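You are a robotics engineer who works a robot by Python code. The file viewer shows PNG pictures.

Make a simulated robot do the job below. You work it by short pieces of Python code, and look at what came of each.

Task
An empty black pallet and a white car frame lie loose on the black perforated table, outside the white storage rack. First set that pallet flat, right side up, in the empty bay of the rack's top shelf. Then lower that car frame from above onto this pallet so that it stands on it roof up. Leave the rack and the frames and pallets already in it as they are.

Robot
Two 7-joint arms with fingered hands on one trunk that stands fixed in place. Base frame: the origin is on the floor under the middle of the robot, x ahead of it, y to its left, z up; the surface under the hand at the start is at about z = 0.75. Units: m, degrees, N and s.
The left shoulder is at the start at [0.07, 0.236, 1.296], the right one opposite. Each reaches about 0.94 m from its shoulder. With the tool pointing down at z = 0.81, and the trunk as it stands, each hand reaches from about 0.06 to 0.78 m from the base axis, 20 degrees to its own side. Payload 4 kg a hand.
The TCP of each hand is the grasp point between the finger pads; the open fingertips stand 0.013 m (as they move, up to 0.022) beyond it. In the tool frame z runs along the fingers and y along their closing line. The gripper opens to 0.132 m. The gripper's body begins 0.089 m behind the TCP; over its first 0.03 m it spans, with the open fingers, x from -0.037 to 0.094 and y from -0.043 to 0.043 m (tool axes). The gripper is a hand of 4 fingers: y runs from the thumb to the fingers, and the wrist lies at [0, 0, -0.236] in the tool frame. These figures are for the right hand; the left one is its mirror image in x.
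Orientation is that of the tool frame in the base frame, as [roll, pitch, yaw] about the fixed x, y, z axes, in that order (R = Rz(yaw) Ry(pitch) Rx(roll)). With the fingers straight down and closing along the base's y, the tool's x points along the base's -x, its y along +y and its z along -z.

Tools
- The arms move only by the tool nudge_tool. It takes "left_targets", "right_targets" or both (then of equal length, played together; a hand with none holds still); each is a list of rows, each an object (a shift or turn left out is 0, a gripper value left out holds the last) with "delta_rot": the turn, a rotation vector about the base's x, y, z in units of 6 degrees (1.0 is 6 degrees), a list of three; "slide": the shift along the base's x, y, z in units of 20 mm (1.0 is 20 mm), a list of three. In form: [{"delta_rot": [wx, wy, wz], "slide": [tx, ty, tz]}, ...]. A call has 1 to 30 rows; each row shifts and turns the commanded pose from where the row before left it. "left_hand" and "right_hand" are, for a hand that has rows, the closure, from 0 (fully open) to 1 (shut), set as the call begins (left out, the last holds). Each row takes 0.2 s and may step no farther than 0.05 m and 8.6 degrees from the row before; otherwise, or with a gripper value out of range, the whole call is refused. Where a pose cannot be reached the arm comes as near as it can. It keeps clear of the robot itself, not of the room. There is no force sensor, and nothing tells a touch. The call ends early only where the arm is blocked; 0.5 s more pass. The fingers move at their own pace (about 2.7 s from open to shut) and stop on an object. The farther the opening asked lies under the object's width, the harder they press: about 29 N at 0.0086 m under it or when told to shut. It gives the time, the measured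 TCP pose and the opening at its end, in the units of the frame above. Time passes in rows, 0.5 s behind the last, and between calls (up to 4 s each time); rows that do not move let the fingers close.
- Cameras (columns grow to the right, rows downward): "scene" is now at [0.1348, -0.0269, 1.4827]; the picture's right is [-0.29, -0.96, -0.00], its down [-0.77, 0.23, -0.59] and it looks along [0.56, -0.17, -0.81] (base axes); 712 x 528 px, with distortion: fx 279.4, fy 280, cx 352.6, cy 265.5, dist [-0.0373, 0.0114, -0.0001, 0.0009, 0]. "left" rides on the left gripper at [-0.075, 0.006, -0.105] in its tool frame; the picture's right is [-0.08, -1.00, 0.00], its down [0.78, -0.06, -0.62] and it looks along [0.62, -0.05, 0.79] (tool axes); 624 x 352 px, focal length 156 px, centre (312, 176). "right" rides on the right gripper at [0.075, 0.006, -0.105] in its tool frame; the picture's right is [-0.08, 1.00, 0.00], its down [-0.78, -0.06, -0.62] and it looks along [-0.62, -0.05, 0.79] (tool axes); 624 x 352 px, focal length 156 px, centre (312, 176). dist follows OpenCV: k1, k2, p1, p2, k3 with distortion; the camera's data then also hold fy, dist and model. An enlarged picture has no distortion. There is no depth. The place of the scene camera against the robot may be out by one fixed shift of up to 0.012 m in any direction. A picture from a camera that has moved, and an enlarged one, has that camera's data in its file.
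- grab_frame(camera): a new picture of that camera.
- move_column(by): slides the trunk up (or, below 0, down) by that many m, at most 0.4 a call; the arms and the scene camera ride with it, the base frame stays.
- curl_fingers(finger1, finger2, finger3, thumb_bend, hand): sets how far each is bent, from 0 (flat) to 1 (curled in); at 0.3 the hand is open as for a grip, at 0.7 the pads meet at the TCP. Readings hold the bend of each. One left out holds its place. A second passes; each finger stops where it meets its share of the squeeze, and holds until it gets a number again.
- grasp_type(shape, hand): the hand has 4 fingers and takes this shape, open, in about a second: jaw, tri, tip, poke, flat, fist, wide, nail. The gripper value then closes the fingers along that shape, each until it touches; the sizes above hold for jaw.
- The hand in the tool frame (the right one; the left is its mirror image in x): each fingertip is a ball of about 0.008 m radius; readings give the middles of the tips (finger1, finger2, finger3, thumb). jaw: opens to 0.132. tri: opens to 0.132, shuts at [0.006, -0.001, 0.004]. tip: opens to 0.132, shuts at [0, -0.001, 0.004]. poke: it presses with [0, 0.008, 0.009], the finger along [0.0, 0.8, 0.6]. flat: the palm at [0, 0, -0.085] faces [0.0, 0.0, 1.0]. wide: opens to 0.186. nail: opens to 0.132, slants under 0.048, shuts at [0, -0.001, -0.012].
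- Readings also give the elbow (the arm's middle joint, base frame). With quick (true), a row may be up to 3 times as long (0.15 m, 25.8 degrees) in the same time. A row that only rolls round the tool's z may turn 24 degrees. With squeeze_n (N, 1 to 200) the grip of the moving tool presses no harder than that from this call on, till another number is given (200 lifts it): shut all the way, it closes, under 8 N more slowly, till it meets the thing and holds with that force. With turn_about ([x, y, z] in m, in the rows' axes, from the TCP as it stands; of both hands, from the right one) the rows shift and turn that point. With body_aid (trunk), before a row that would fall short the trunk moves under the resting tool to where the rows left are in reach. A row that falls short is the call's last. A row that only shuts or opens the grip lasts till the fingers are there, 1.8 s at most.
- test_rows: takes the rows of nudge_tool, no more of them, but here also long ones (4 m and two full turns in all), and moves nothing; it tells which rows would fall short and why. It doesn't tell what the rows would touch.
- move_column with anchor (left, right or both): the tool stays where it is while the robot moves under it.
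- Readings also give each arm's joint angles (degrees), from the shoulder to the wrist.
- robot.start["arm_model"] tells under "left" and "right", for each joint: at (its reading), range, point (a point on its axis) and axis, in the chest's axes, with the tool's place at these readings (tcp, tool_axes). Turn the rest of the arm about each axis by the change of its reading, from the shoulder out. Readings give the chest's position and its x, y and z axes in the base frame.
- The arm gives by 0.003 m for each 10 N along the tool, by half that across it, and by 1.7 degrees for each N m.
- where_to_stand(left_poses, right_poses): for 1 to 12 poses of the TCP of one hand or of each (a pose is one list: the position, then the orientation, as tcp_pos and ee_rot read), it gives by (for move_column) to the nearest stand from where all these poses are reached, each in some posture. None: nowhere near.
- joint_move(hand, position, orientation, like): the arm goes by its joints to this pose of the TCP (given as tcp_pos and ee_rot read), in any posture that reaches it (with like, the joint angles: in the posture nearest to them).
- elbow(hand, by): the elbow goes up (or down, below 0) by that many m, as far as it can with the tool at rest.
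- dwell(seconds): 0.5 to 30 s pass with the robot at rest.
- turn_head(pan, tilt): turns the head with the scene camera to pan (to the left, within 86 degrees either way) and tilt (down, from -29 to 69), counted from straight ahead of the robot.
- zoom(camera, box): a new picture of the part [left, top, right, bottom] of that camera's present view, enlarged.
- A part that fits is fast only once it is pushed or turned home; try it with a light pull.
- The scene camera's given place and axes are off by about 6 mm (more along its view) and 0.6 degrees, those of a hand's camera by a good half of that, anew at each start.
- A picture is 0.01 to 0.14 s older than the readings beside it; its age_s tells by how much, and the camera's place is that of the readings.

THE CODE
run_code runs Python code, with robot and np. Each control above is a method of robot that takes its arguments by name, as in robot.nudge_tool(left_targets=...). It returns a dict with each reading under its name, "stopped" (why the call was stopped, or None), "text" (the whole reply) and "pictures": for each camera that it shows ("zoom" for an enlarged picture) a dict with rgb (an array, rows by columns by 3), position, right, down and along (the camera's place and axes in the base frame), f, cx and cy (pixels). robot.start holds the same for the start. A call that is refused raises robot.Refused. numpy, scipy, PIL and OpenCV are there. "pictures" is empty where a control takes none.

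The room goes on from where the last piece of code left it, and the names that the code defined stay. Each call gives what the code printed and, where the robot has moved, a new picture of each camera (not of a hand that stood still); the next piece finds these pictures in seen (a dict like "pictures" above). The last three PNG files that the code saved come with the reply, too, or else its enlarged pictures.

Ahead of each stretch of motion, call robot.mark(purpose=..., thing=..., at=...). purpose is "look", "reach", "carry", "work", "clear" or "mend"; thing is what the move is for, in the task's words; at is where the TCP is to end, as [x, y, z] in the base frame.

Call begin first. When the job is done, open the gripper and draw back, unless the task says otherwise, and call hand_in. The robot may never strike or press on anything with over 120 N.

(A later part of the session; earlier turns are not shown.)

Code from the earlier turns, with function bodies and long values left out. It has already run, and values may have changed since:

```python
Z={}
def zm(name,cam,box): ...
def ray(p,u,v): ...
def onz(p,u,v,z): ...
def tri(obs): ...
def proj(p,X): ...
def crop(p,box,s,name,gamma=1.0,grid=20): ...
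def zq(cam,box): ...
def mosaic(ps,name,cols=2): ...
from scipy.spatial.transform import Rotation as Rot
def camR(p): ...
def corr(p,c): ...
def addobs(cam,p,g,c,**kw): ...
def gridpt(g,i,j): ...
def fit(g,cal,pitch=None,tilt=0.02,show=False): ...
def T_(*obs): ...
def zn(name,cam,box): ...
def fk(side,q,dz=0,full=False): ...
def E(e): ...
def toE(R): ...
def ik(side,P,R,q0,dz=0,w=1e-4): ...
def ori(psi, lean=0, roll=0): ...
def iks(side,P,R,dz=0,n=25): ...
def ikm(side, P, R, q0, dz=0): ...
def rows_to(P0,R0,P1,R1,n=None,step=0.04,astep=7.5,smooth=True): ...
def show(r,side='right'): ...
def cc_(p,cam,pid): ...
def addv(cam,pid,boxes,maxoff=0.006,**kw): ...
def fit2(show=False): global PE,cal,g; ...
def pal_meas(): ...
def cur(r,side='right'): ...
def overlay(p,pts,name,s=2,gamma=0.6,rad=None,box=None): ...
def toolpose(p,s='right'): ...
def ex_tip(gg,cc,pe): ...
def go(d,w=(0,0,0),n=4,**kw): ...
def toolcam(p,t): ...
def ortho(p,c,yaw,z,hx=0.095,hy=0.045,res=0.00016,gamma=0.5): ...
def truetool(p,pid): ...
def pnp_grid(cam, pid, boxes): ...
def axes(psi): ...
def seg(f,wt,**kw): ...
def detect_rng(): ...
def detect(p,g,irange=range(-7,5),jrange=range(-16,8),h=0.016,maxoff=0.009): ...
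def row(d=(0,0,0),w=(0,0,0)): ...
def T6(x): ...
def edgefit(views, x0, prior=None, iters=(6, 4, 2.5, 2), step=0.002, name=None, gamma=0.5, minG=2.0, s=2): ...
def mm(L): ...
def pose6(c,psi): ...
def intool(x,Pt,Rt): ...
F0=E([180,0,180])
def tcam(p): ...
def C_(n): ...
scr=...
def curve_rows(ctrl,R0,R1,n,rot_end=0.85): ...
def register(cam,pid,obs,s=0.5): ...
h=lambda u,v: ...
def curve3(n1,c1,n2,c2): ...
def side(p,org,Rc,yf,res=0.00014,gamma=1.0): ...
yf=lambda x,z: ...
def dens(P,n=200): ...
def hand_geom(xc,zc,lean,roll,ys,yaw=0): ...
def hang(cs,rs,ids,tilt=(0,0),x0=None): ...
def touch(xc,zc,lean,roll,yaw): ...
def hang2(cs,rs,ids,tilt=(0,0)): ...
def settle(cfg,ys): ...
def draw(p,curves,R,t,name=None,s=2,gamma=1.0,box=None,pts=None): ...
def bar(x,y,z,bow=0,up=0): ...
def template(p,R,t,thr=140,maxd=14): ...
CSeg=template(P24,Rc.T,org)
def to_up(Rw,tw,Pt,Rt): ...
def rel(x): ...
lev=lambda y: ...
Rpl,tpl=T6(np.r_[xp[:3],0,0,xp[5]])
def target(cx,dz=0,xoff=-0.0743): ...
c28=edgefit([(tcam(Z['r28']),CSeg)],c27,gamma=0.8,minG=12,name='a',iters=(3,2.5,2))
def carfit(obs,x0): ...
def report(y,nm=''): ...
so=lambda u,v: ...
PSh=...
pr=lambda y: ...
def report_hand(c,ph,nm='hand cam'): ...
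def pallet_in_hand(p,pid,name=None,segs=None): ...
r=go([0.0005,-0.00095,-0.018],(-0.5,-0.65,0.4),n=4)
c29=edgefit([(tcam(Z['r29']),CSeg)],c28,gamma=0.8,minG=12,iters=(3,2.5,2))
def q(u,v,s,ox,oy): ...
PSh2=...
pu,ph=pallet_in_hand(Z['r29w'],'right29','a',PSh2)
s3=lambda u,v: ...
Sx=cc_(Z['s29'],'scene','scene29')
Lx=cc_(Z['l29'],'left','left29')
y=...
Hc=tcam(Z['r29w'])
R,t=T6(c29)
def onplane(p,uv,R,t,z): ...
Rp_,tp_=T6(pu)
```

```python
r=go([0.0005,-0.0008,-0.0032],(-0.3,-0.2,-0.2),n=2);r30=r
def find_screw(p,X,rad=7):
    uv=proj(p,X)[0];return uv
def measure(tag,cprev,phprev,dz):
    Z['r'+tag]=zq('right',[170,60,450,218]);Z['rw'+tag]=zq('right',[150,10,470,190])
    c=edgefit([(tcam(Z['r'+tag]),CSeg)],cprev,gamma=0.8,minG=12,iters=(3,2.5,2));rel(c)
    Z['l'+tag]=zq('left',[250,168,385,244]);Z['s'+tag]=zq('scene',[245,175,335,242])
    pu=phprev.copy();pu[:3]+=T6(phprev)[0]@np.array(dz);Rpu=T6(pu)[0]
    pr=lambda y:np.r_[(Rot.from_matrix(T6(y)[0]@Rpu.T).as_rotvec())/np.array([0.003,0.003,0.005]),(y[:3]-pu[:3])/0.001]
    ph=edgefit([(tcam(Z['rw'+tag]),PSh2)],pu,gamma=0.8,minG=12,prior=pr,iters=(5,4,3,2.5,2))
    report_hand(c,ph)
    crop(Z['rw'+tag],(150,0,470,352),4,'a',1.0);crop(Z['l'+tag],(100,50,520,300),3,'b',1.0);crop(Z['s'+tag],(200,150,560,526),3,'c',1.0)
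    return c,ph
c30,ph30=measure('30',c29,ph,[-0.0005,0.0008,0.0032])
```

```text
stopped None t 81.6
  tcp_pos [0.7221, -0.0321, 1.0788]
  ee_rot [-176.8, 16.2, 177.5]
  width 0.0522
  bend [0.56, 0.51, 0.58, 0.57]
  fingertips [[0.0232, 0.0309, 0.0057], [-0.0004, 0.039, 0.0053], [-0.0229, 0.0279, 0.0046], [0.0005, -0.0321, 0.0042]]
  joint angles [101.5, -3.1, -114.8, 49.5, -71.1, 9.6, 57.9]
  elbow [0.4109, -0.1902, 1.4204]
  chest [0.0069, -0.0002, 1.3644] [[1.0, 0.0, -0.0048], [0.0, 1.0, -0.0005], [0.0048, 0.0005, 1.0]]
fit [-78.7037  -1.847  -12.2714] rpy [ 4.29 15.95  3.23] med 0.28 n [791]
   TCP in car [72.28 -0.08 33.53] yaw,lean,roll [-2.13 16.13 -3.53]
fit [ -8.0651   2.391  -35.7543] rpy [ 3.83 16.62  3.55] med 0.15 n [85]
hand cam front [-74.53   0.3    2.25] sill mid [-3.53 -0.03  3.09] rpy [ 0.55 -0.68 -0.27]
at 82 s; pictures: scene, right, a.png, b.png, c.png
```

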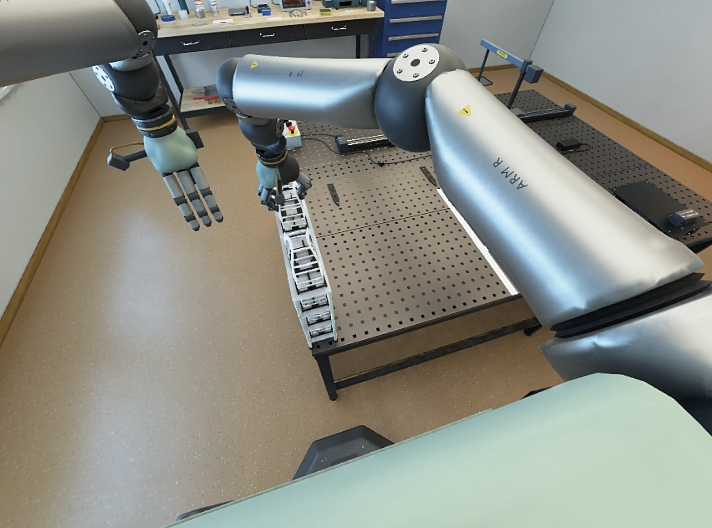

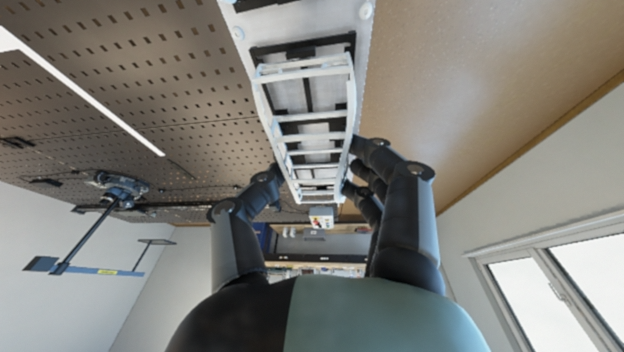

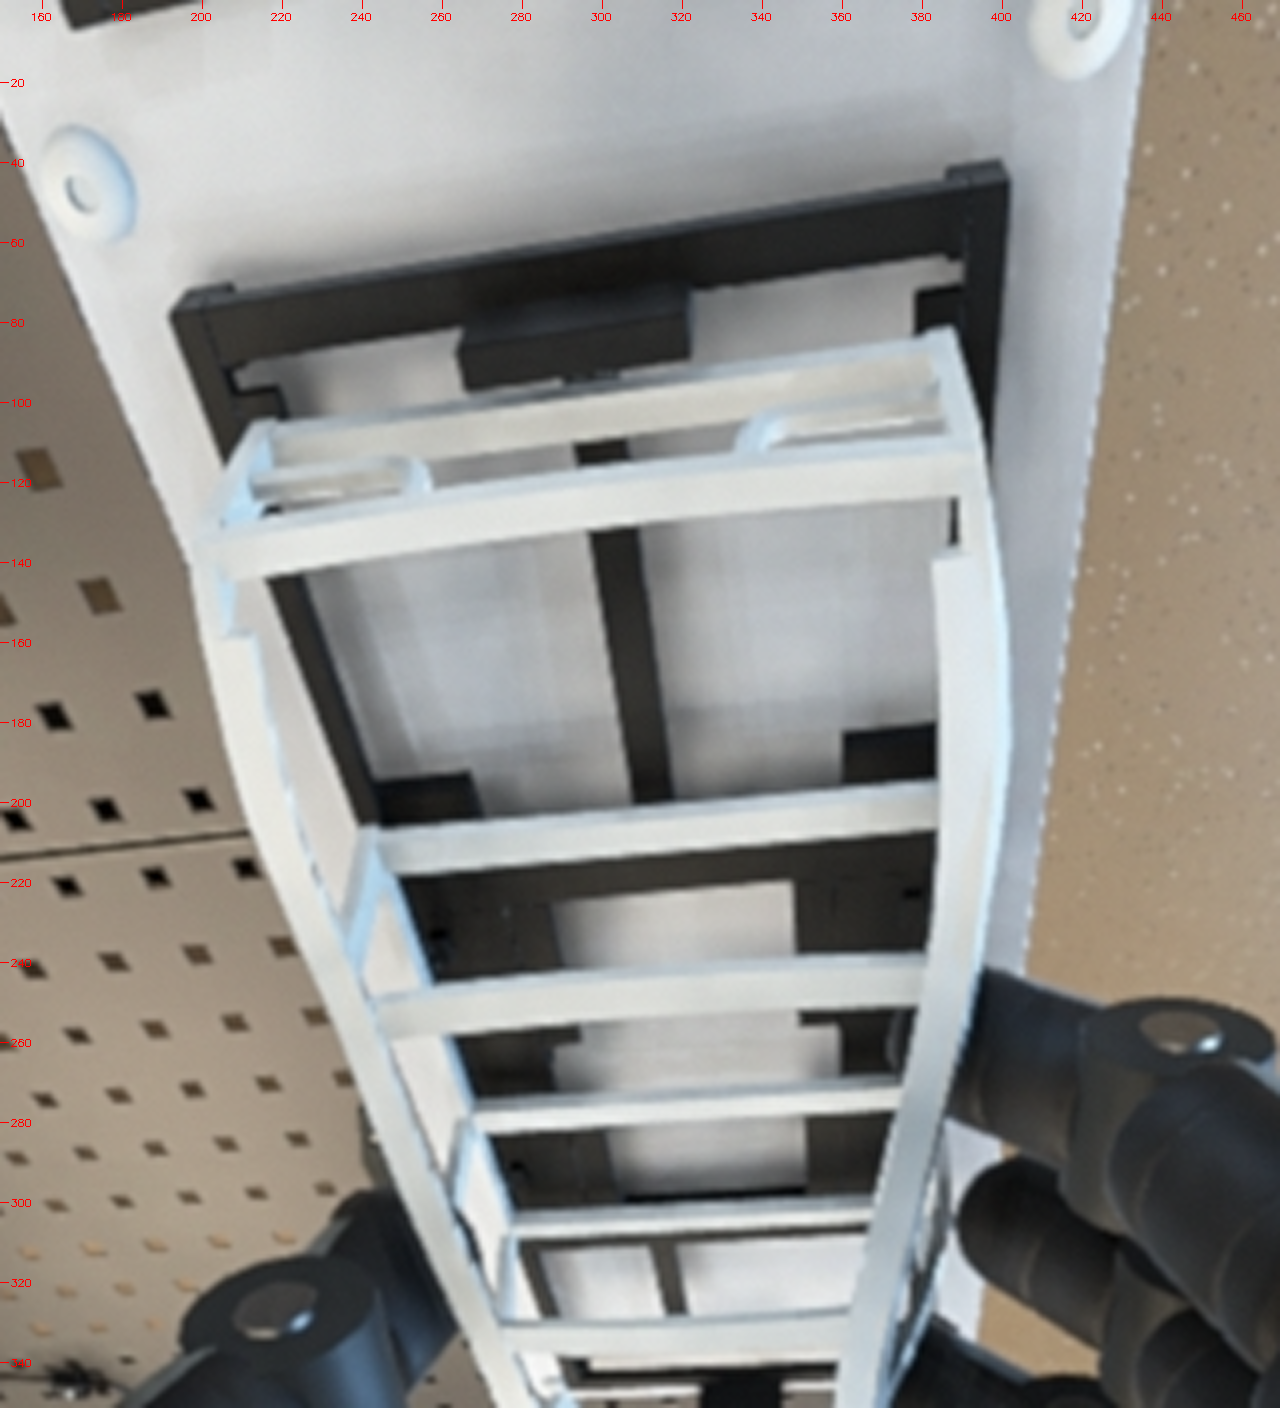

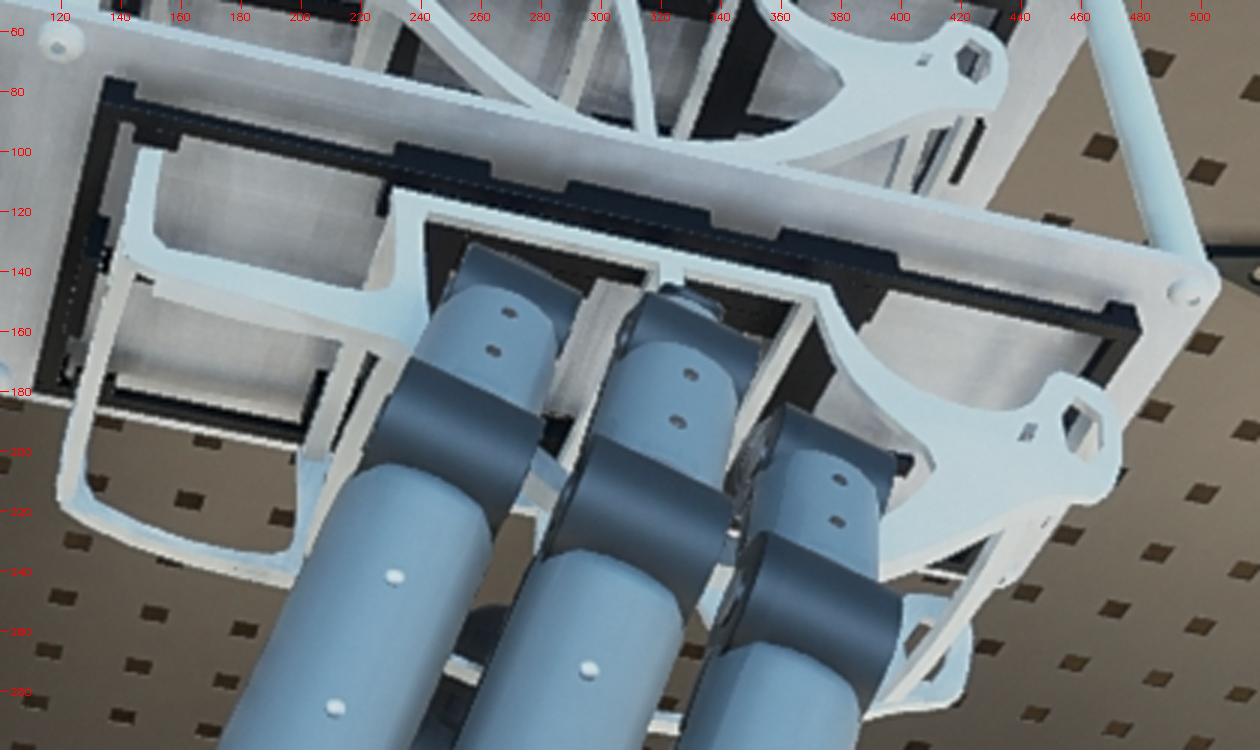

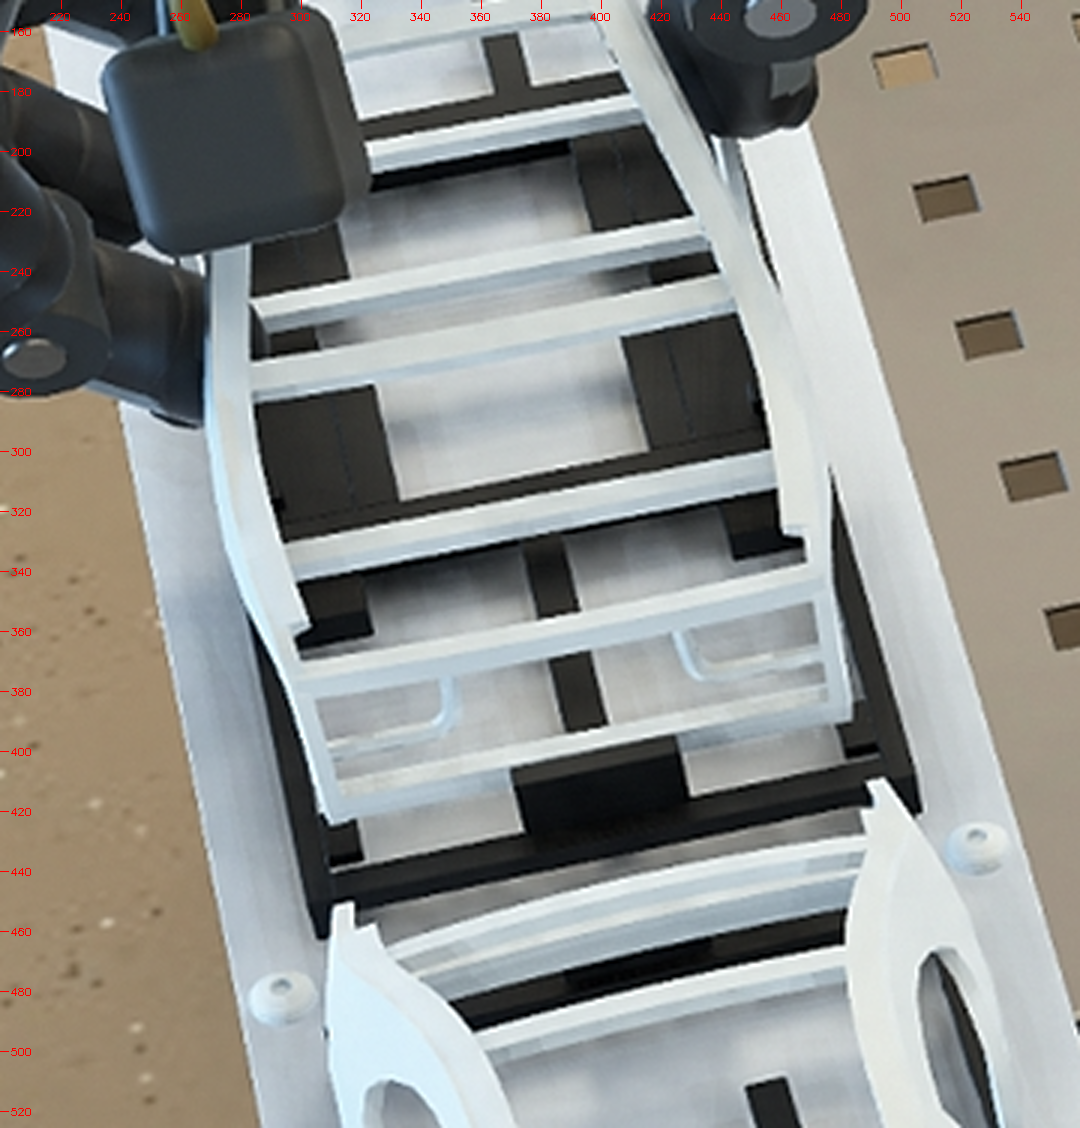

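```python
r=go([0,0,-0.0034],n=2);r31=r
c31,ph31=measure('31',c30,ph30,[0,0,0.0034])
```

```text
stopped None t 82.5
  tcp_pos [0.7243, -0.0314, 1.0763]
  ee_rot [-176.8, 16.2, 177.5]
  width 0.0522
  bend [0.56, 0.51, 0.58, 0.57]
  fingertips [[0.0232, 0.0309, 0.0057], [-0.0004, 0.039, 0.0053], [-0.0229, 0.0279, 0.0046], [0.0005, -0.0321, 0.0042]]
  joint angles [101.1, -3.4, -115.0, 48.9, -70.9, 9.6, 57.7]
  elbow [0.4103, -0.1865, 1.4145]
  chest [0.0069, -0.0002, 1.3644] [[1.0, 0.0, -0.0048], [0.0, 1.0, -0.0005], [0.0048, 0.0005, 1.0]]
fit [-78.5177  -1.9629 -11.8302] rpy [ 4.14 16.02  3.3 ] med 0.27 n [815]
   TCP in car [72.19 -0.17 33.13] yaw,lean,roll [-2.24 16.19 -3.36]
fit [ -7.897    1.897  -32.1733] rpy [ 3.75 16.72  3.5 ] med 0.11 n [83]
hand cam front [-73.59   0.4   -0.9 ] sill mid [-2.59  0.22 -0.01] rpy [ 0.45 -0.72 -0.15]
at 83 s; pictures: scene, right, a.png, b.png, c.png
```

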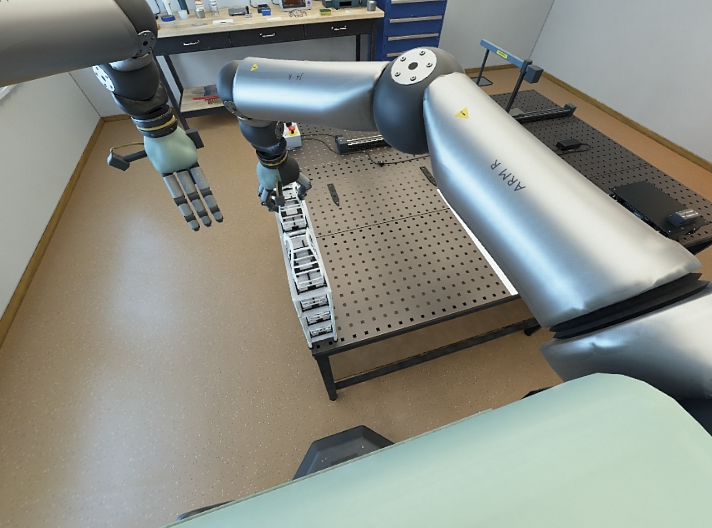

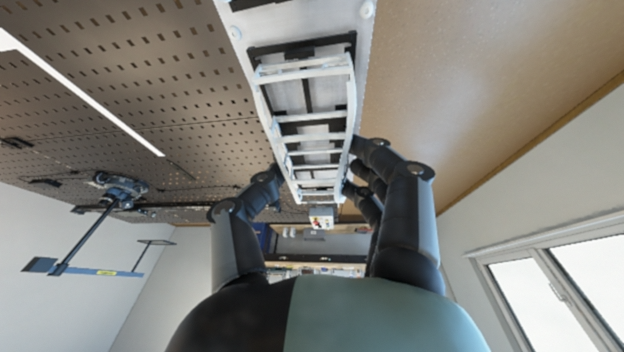

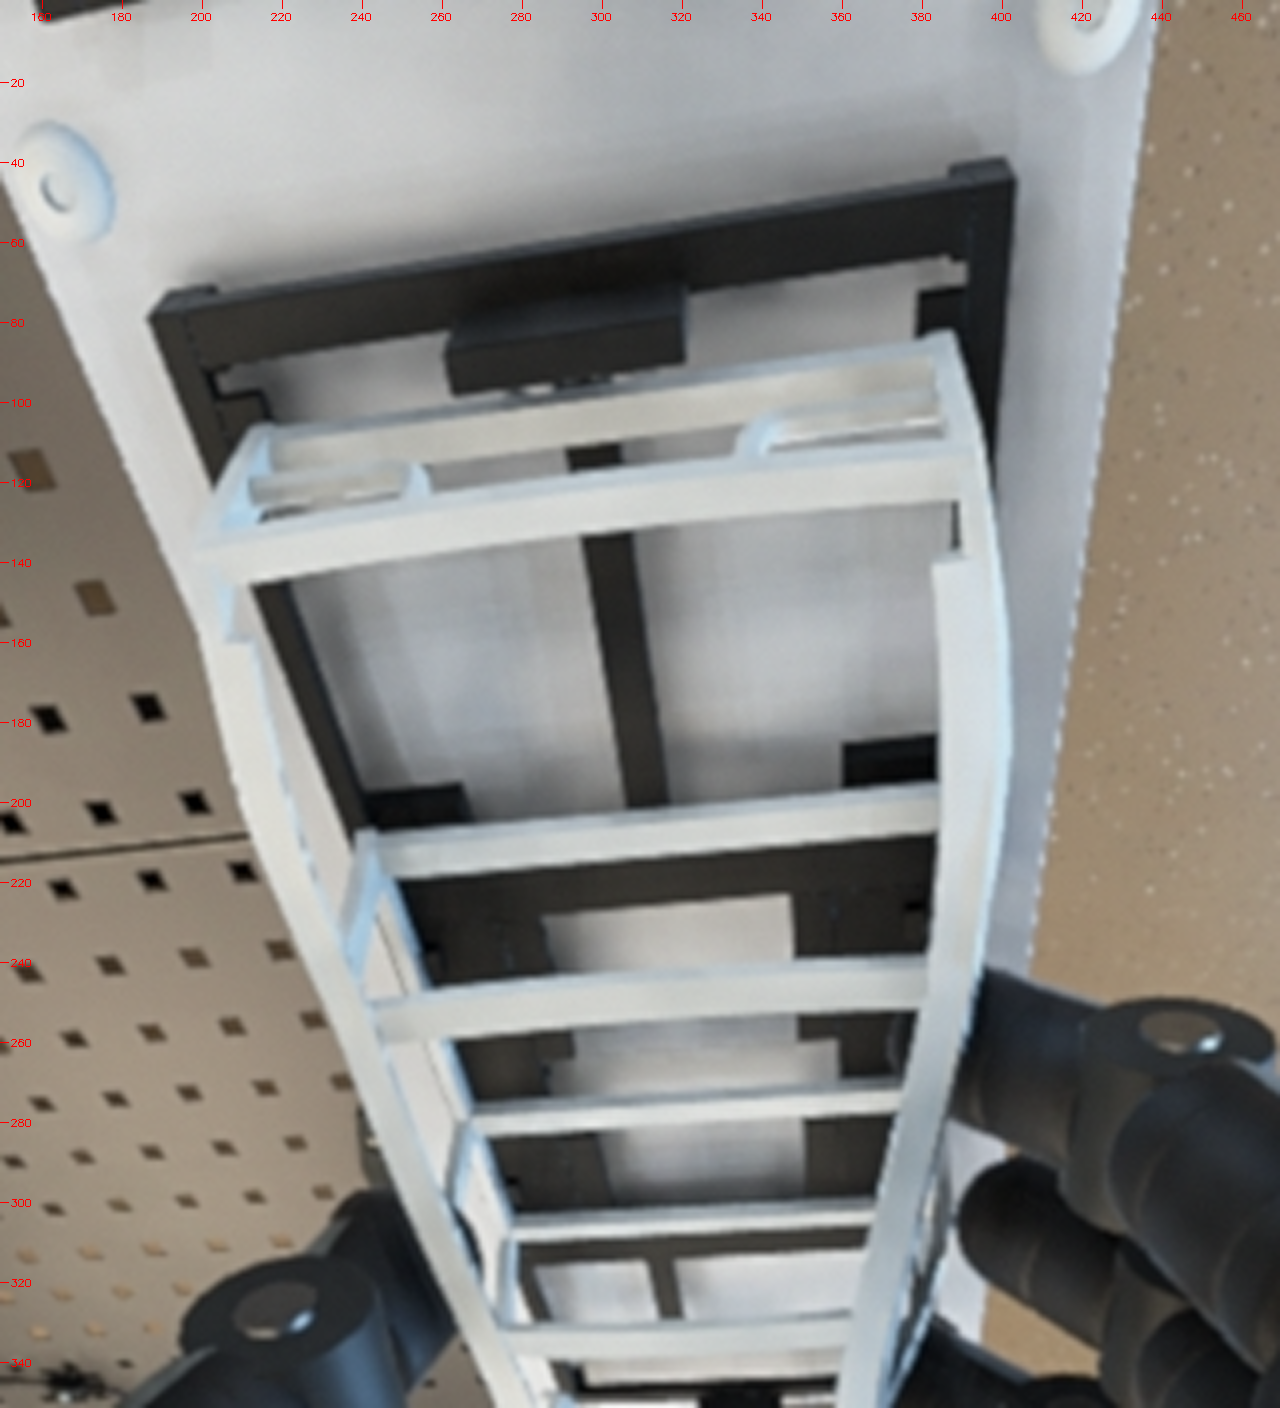

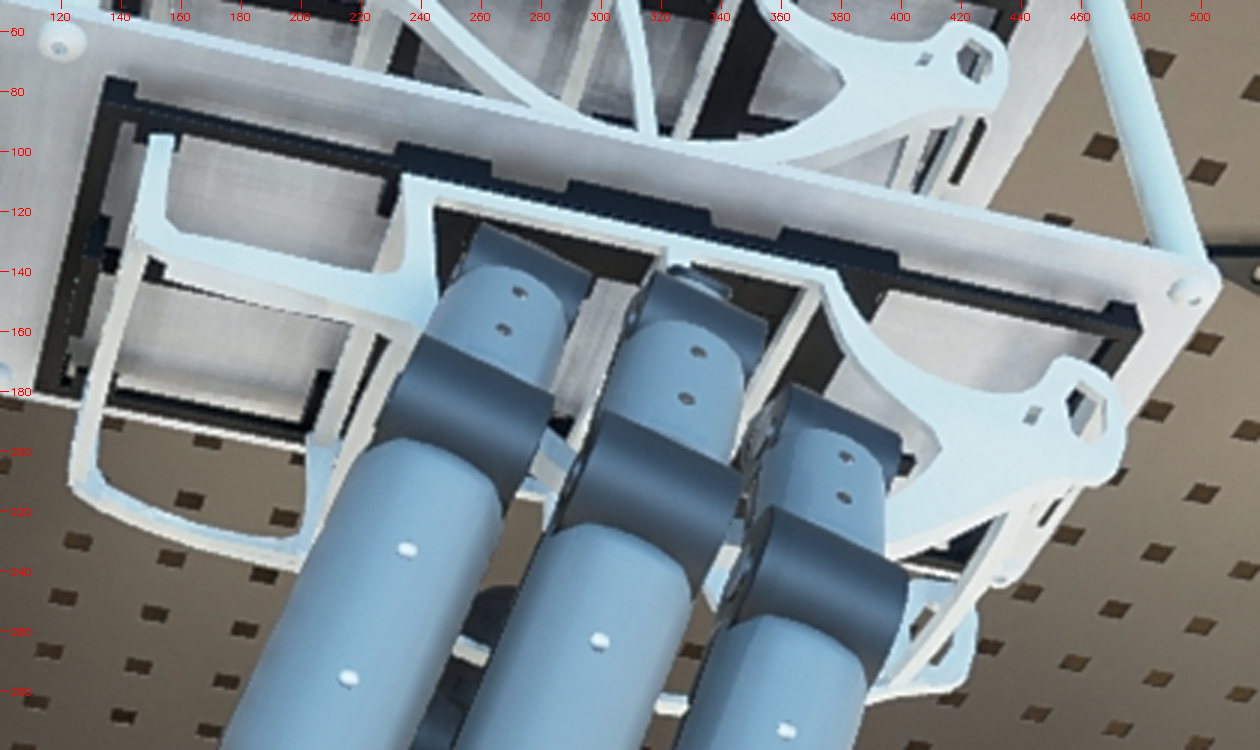

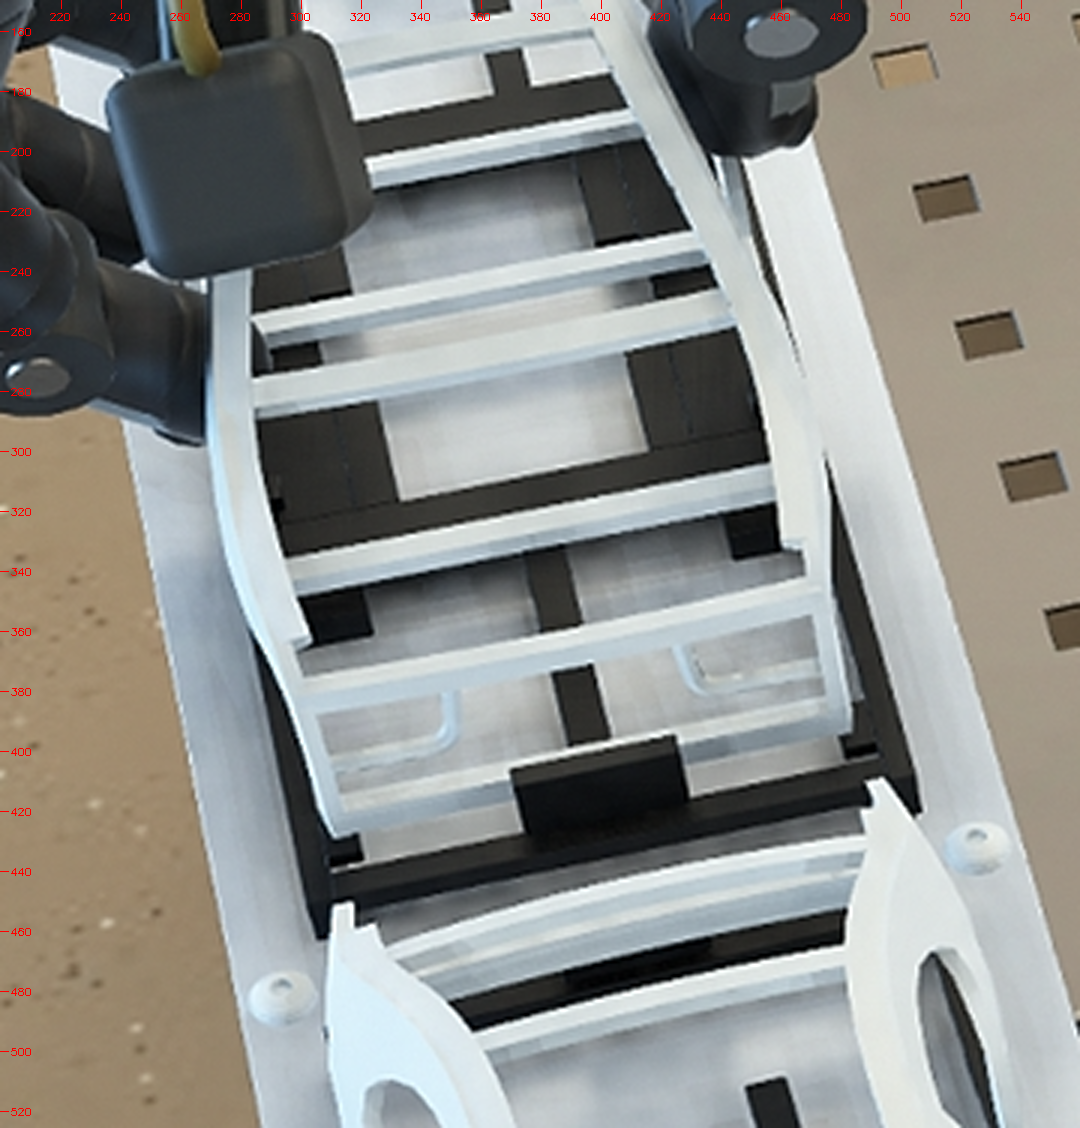

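```python
robot.mark(purpose='clear',thing='white car frame',at=[0.7235,-0.031,1.0763])
r=robot.curl_fingers(finger1=0.40,finger2=0.40,finger3=0.40,thumb_bend=0.40,hand='right');show(r);r32=r
c32,ph32=measure('32',c31,ph31,[0,0,0])
```

```text
stopped None t 83.8
  tcp_pos [0.7241, -0.0318, 1.0765]
  ee_rot [-176.6, 16.3, 177.3]
  width 0.0748
  bend [0.49, 0.44, 0.51, 0.49]
  fingertips [[0.0236, 0.0422, 0.0057], [0.0, 0.0502, 0.0056], [-0.0228, 0.039, 0.0053], [-0.0004, -0.0448, 0.0034]]
  joint angles [101.1, -3.3, -115.0, 49.1, -70.9, 9.5, 57.8]
  elbow [0.4092, -0.1855, 1.4209]
  chest [0.0069, -0.0002, 1.3644] [[1.0, 0.0, -0.0048], [0.0, 1.0, -0.0005], [0.0048, 0.0005, 1.0]]
fit [-78.6095  -1.8343 -11.9797] rpy [ 4.05 16.01  3.21] med 0.27 n [819]
   TCP in car [72.24 -0.22 33.29] yaw,lean,roll [-2.17 16.18 -3.29]
fit [ -7.8758   2.3507 -32.3606] rpy [ 3.76 16.79  3.55] med 0.13 n [83]
hand cam front [-73.72   0.15  -0.96] sill mid [-2.73 -0.2   0.02] rpy [ 0.39 -0.79 -0.28]
at 84 s; pictures: scene, right, a.png, b.png, c.png
```

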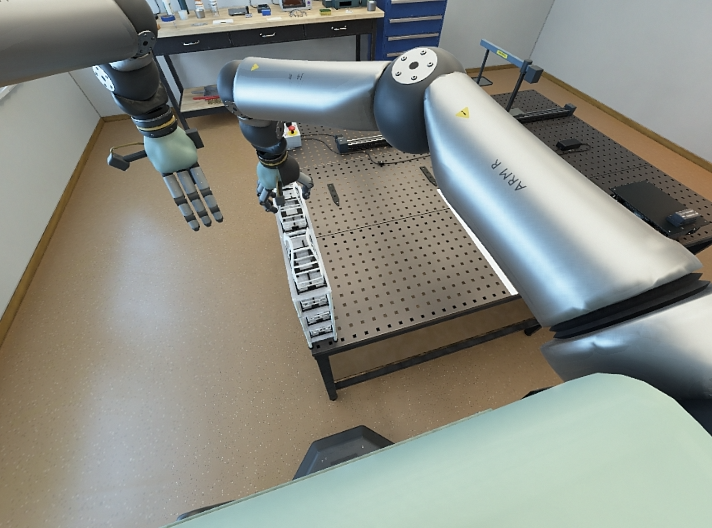

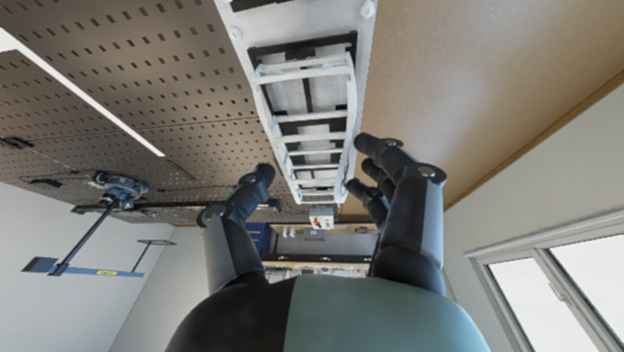

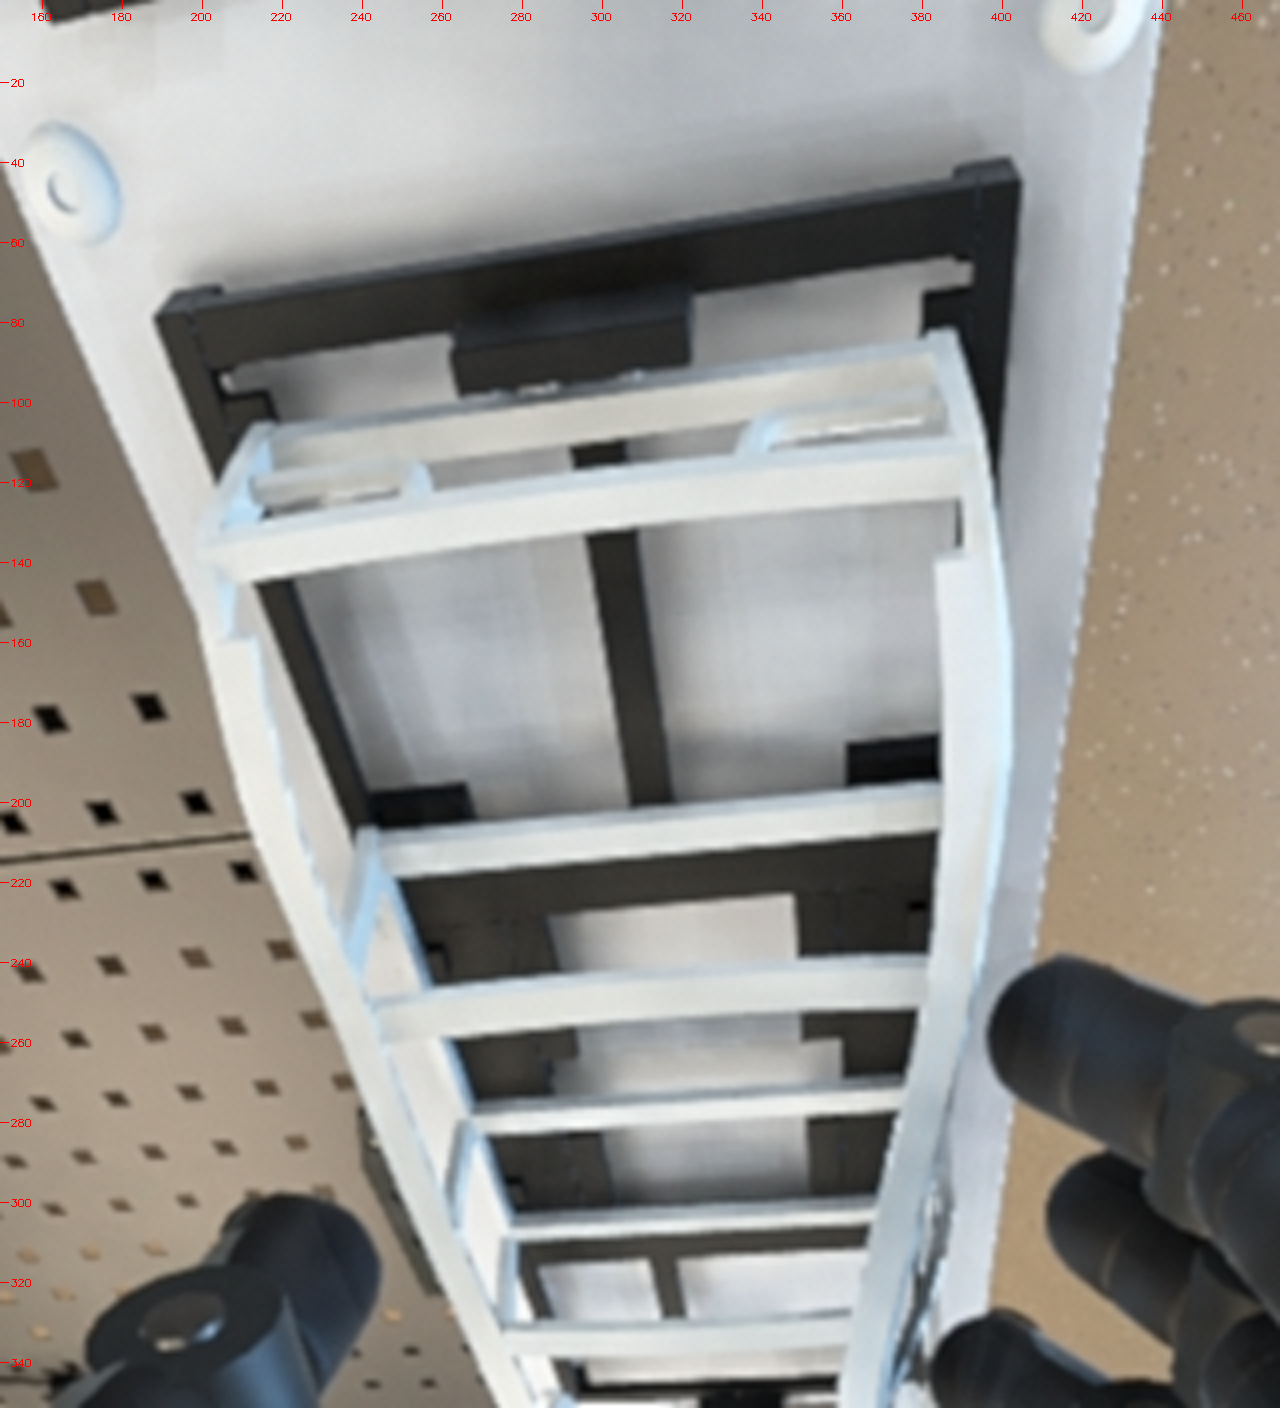

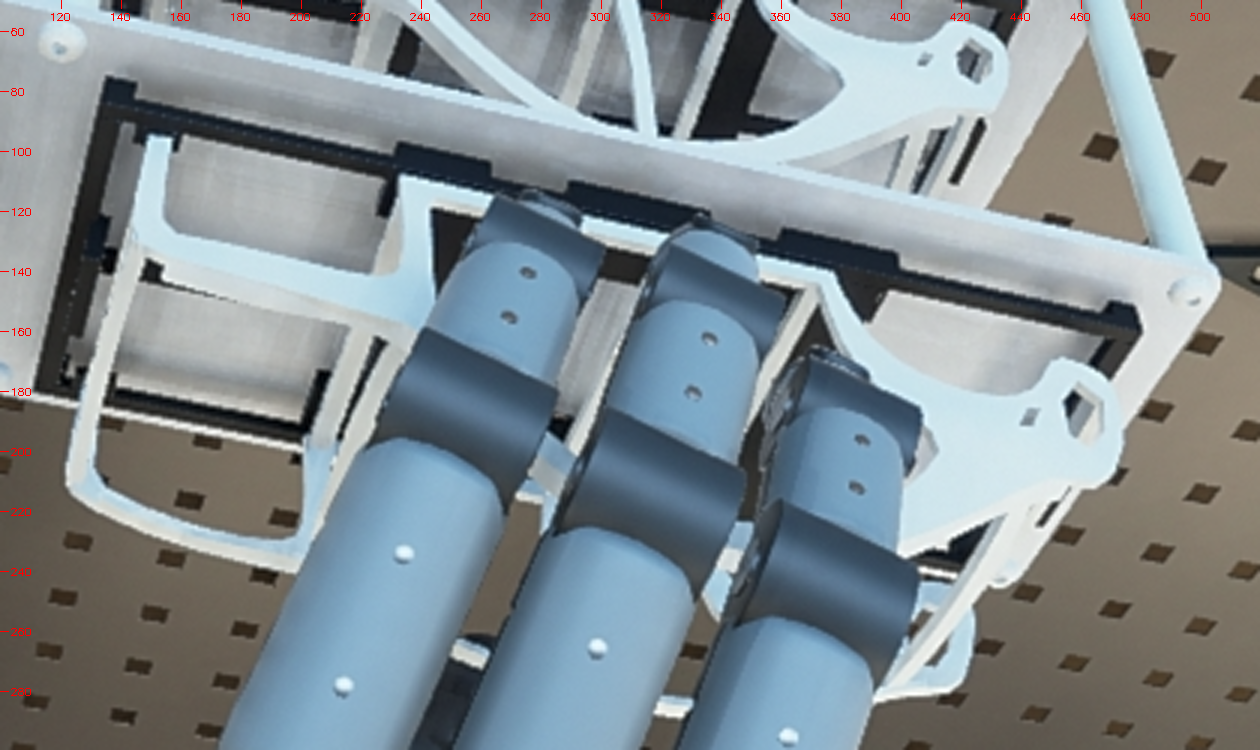

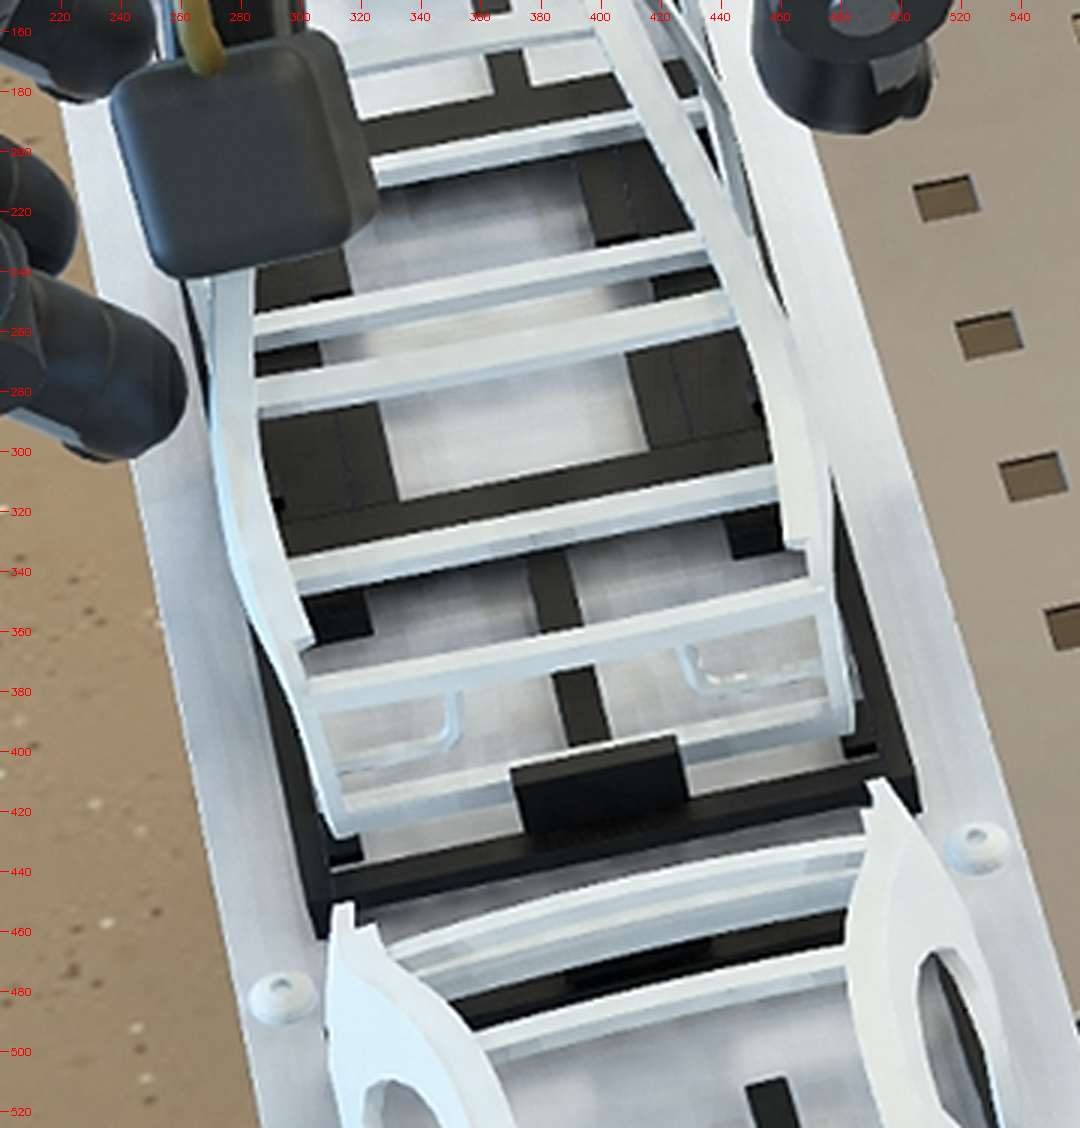

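```python
P0,R0=cur(r32);Pend=np.array([0.62,-0.24,1.19])
rows,P=curve_rows([P0+[0,0,0.012],P0+[0,0,0.11],[0.70,-0.08,1.20],Pend],R0,ori(0,10,0),13)
rows=[row((0,0,0.002)),row((0,0,0.004)),row((0,0,0.006))]+rows;print(P[:7])
t=robot.test_rows(right_targets=rows);print(t['text'])
if 'every row is in reach' in t['text']:
    robot.mark(purpose='clear',thing='white car frame',at=list(map(float,Pend)))
    r=robot.nudge_tool(right_targets=rows,right_hand=0.0);show(r)
    Z['l33']=zq('left',[250,168,385,244]);Z['s33']=zq('scene',[245,165,345,240]);Z['s33w']=zq('scene',[210,165,400,355])
    crop(Z['l33'],(0,0,624,352),2,'a',1.0);crop(Z['s33'],(100,50,560,526),2,'b',1.1);crop(Z['s33w'],(0,0,712,526),2,'c',1.0,grid=0)
```

```text
[[ 0.7241 -0.0318  1.0885]
 [ 0.7241 -0.0319  1.0959]
 [ 0.7236 -0.0328  1.1107]
 [ 0.7217 -0.0366  1.1325]
 [ 0.7157 -0.0487  1.1586]
 [ 0.7052 -0.0696  1.1766]
 [ 0.6927 -0.0946  1.1861]]
every row is in reach
right fingertips at the last pose, as now bent (base frame): [[0.597, -0.197, 1.181], [0.62, -0.188, 1.185], [0.643, -0.2, 1.189], [0.62, -0.284, 1.186]]
stopped None t 87.5
  tcp_pos [0.6184, -0.241, 1.1899]
  ee_rot [180.0, 10.1, -179.8]
  width 0.1318
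  bend [0.3, 0.3, 0.3, 0.3]
  fingertips [[0.0229, 0.0737, 0.0045], [0.0003, 0.0745, 0.0045], [-0.0229, 0.074, 0.0053], [0.0001, -0.0765, 0.0036]]
  joint angles [125.4, 34.5, -121.6, 91.9, -72.4, 19.9, 54.6]
  elbow [0.3274, -0.4118, 1.527]
  chest [0.0058, -0.0012, 1.3646] [[1.0, 0.0, -0.0043], [0.0, 1.0, 0.0007], [0.0043, -0.0007, 1.0]]
at 87 s; pictures: scene, right, a.png, b.png, c.png
```

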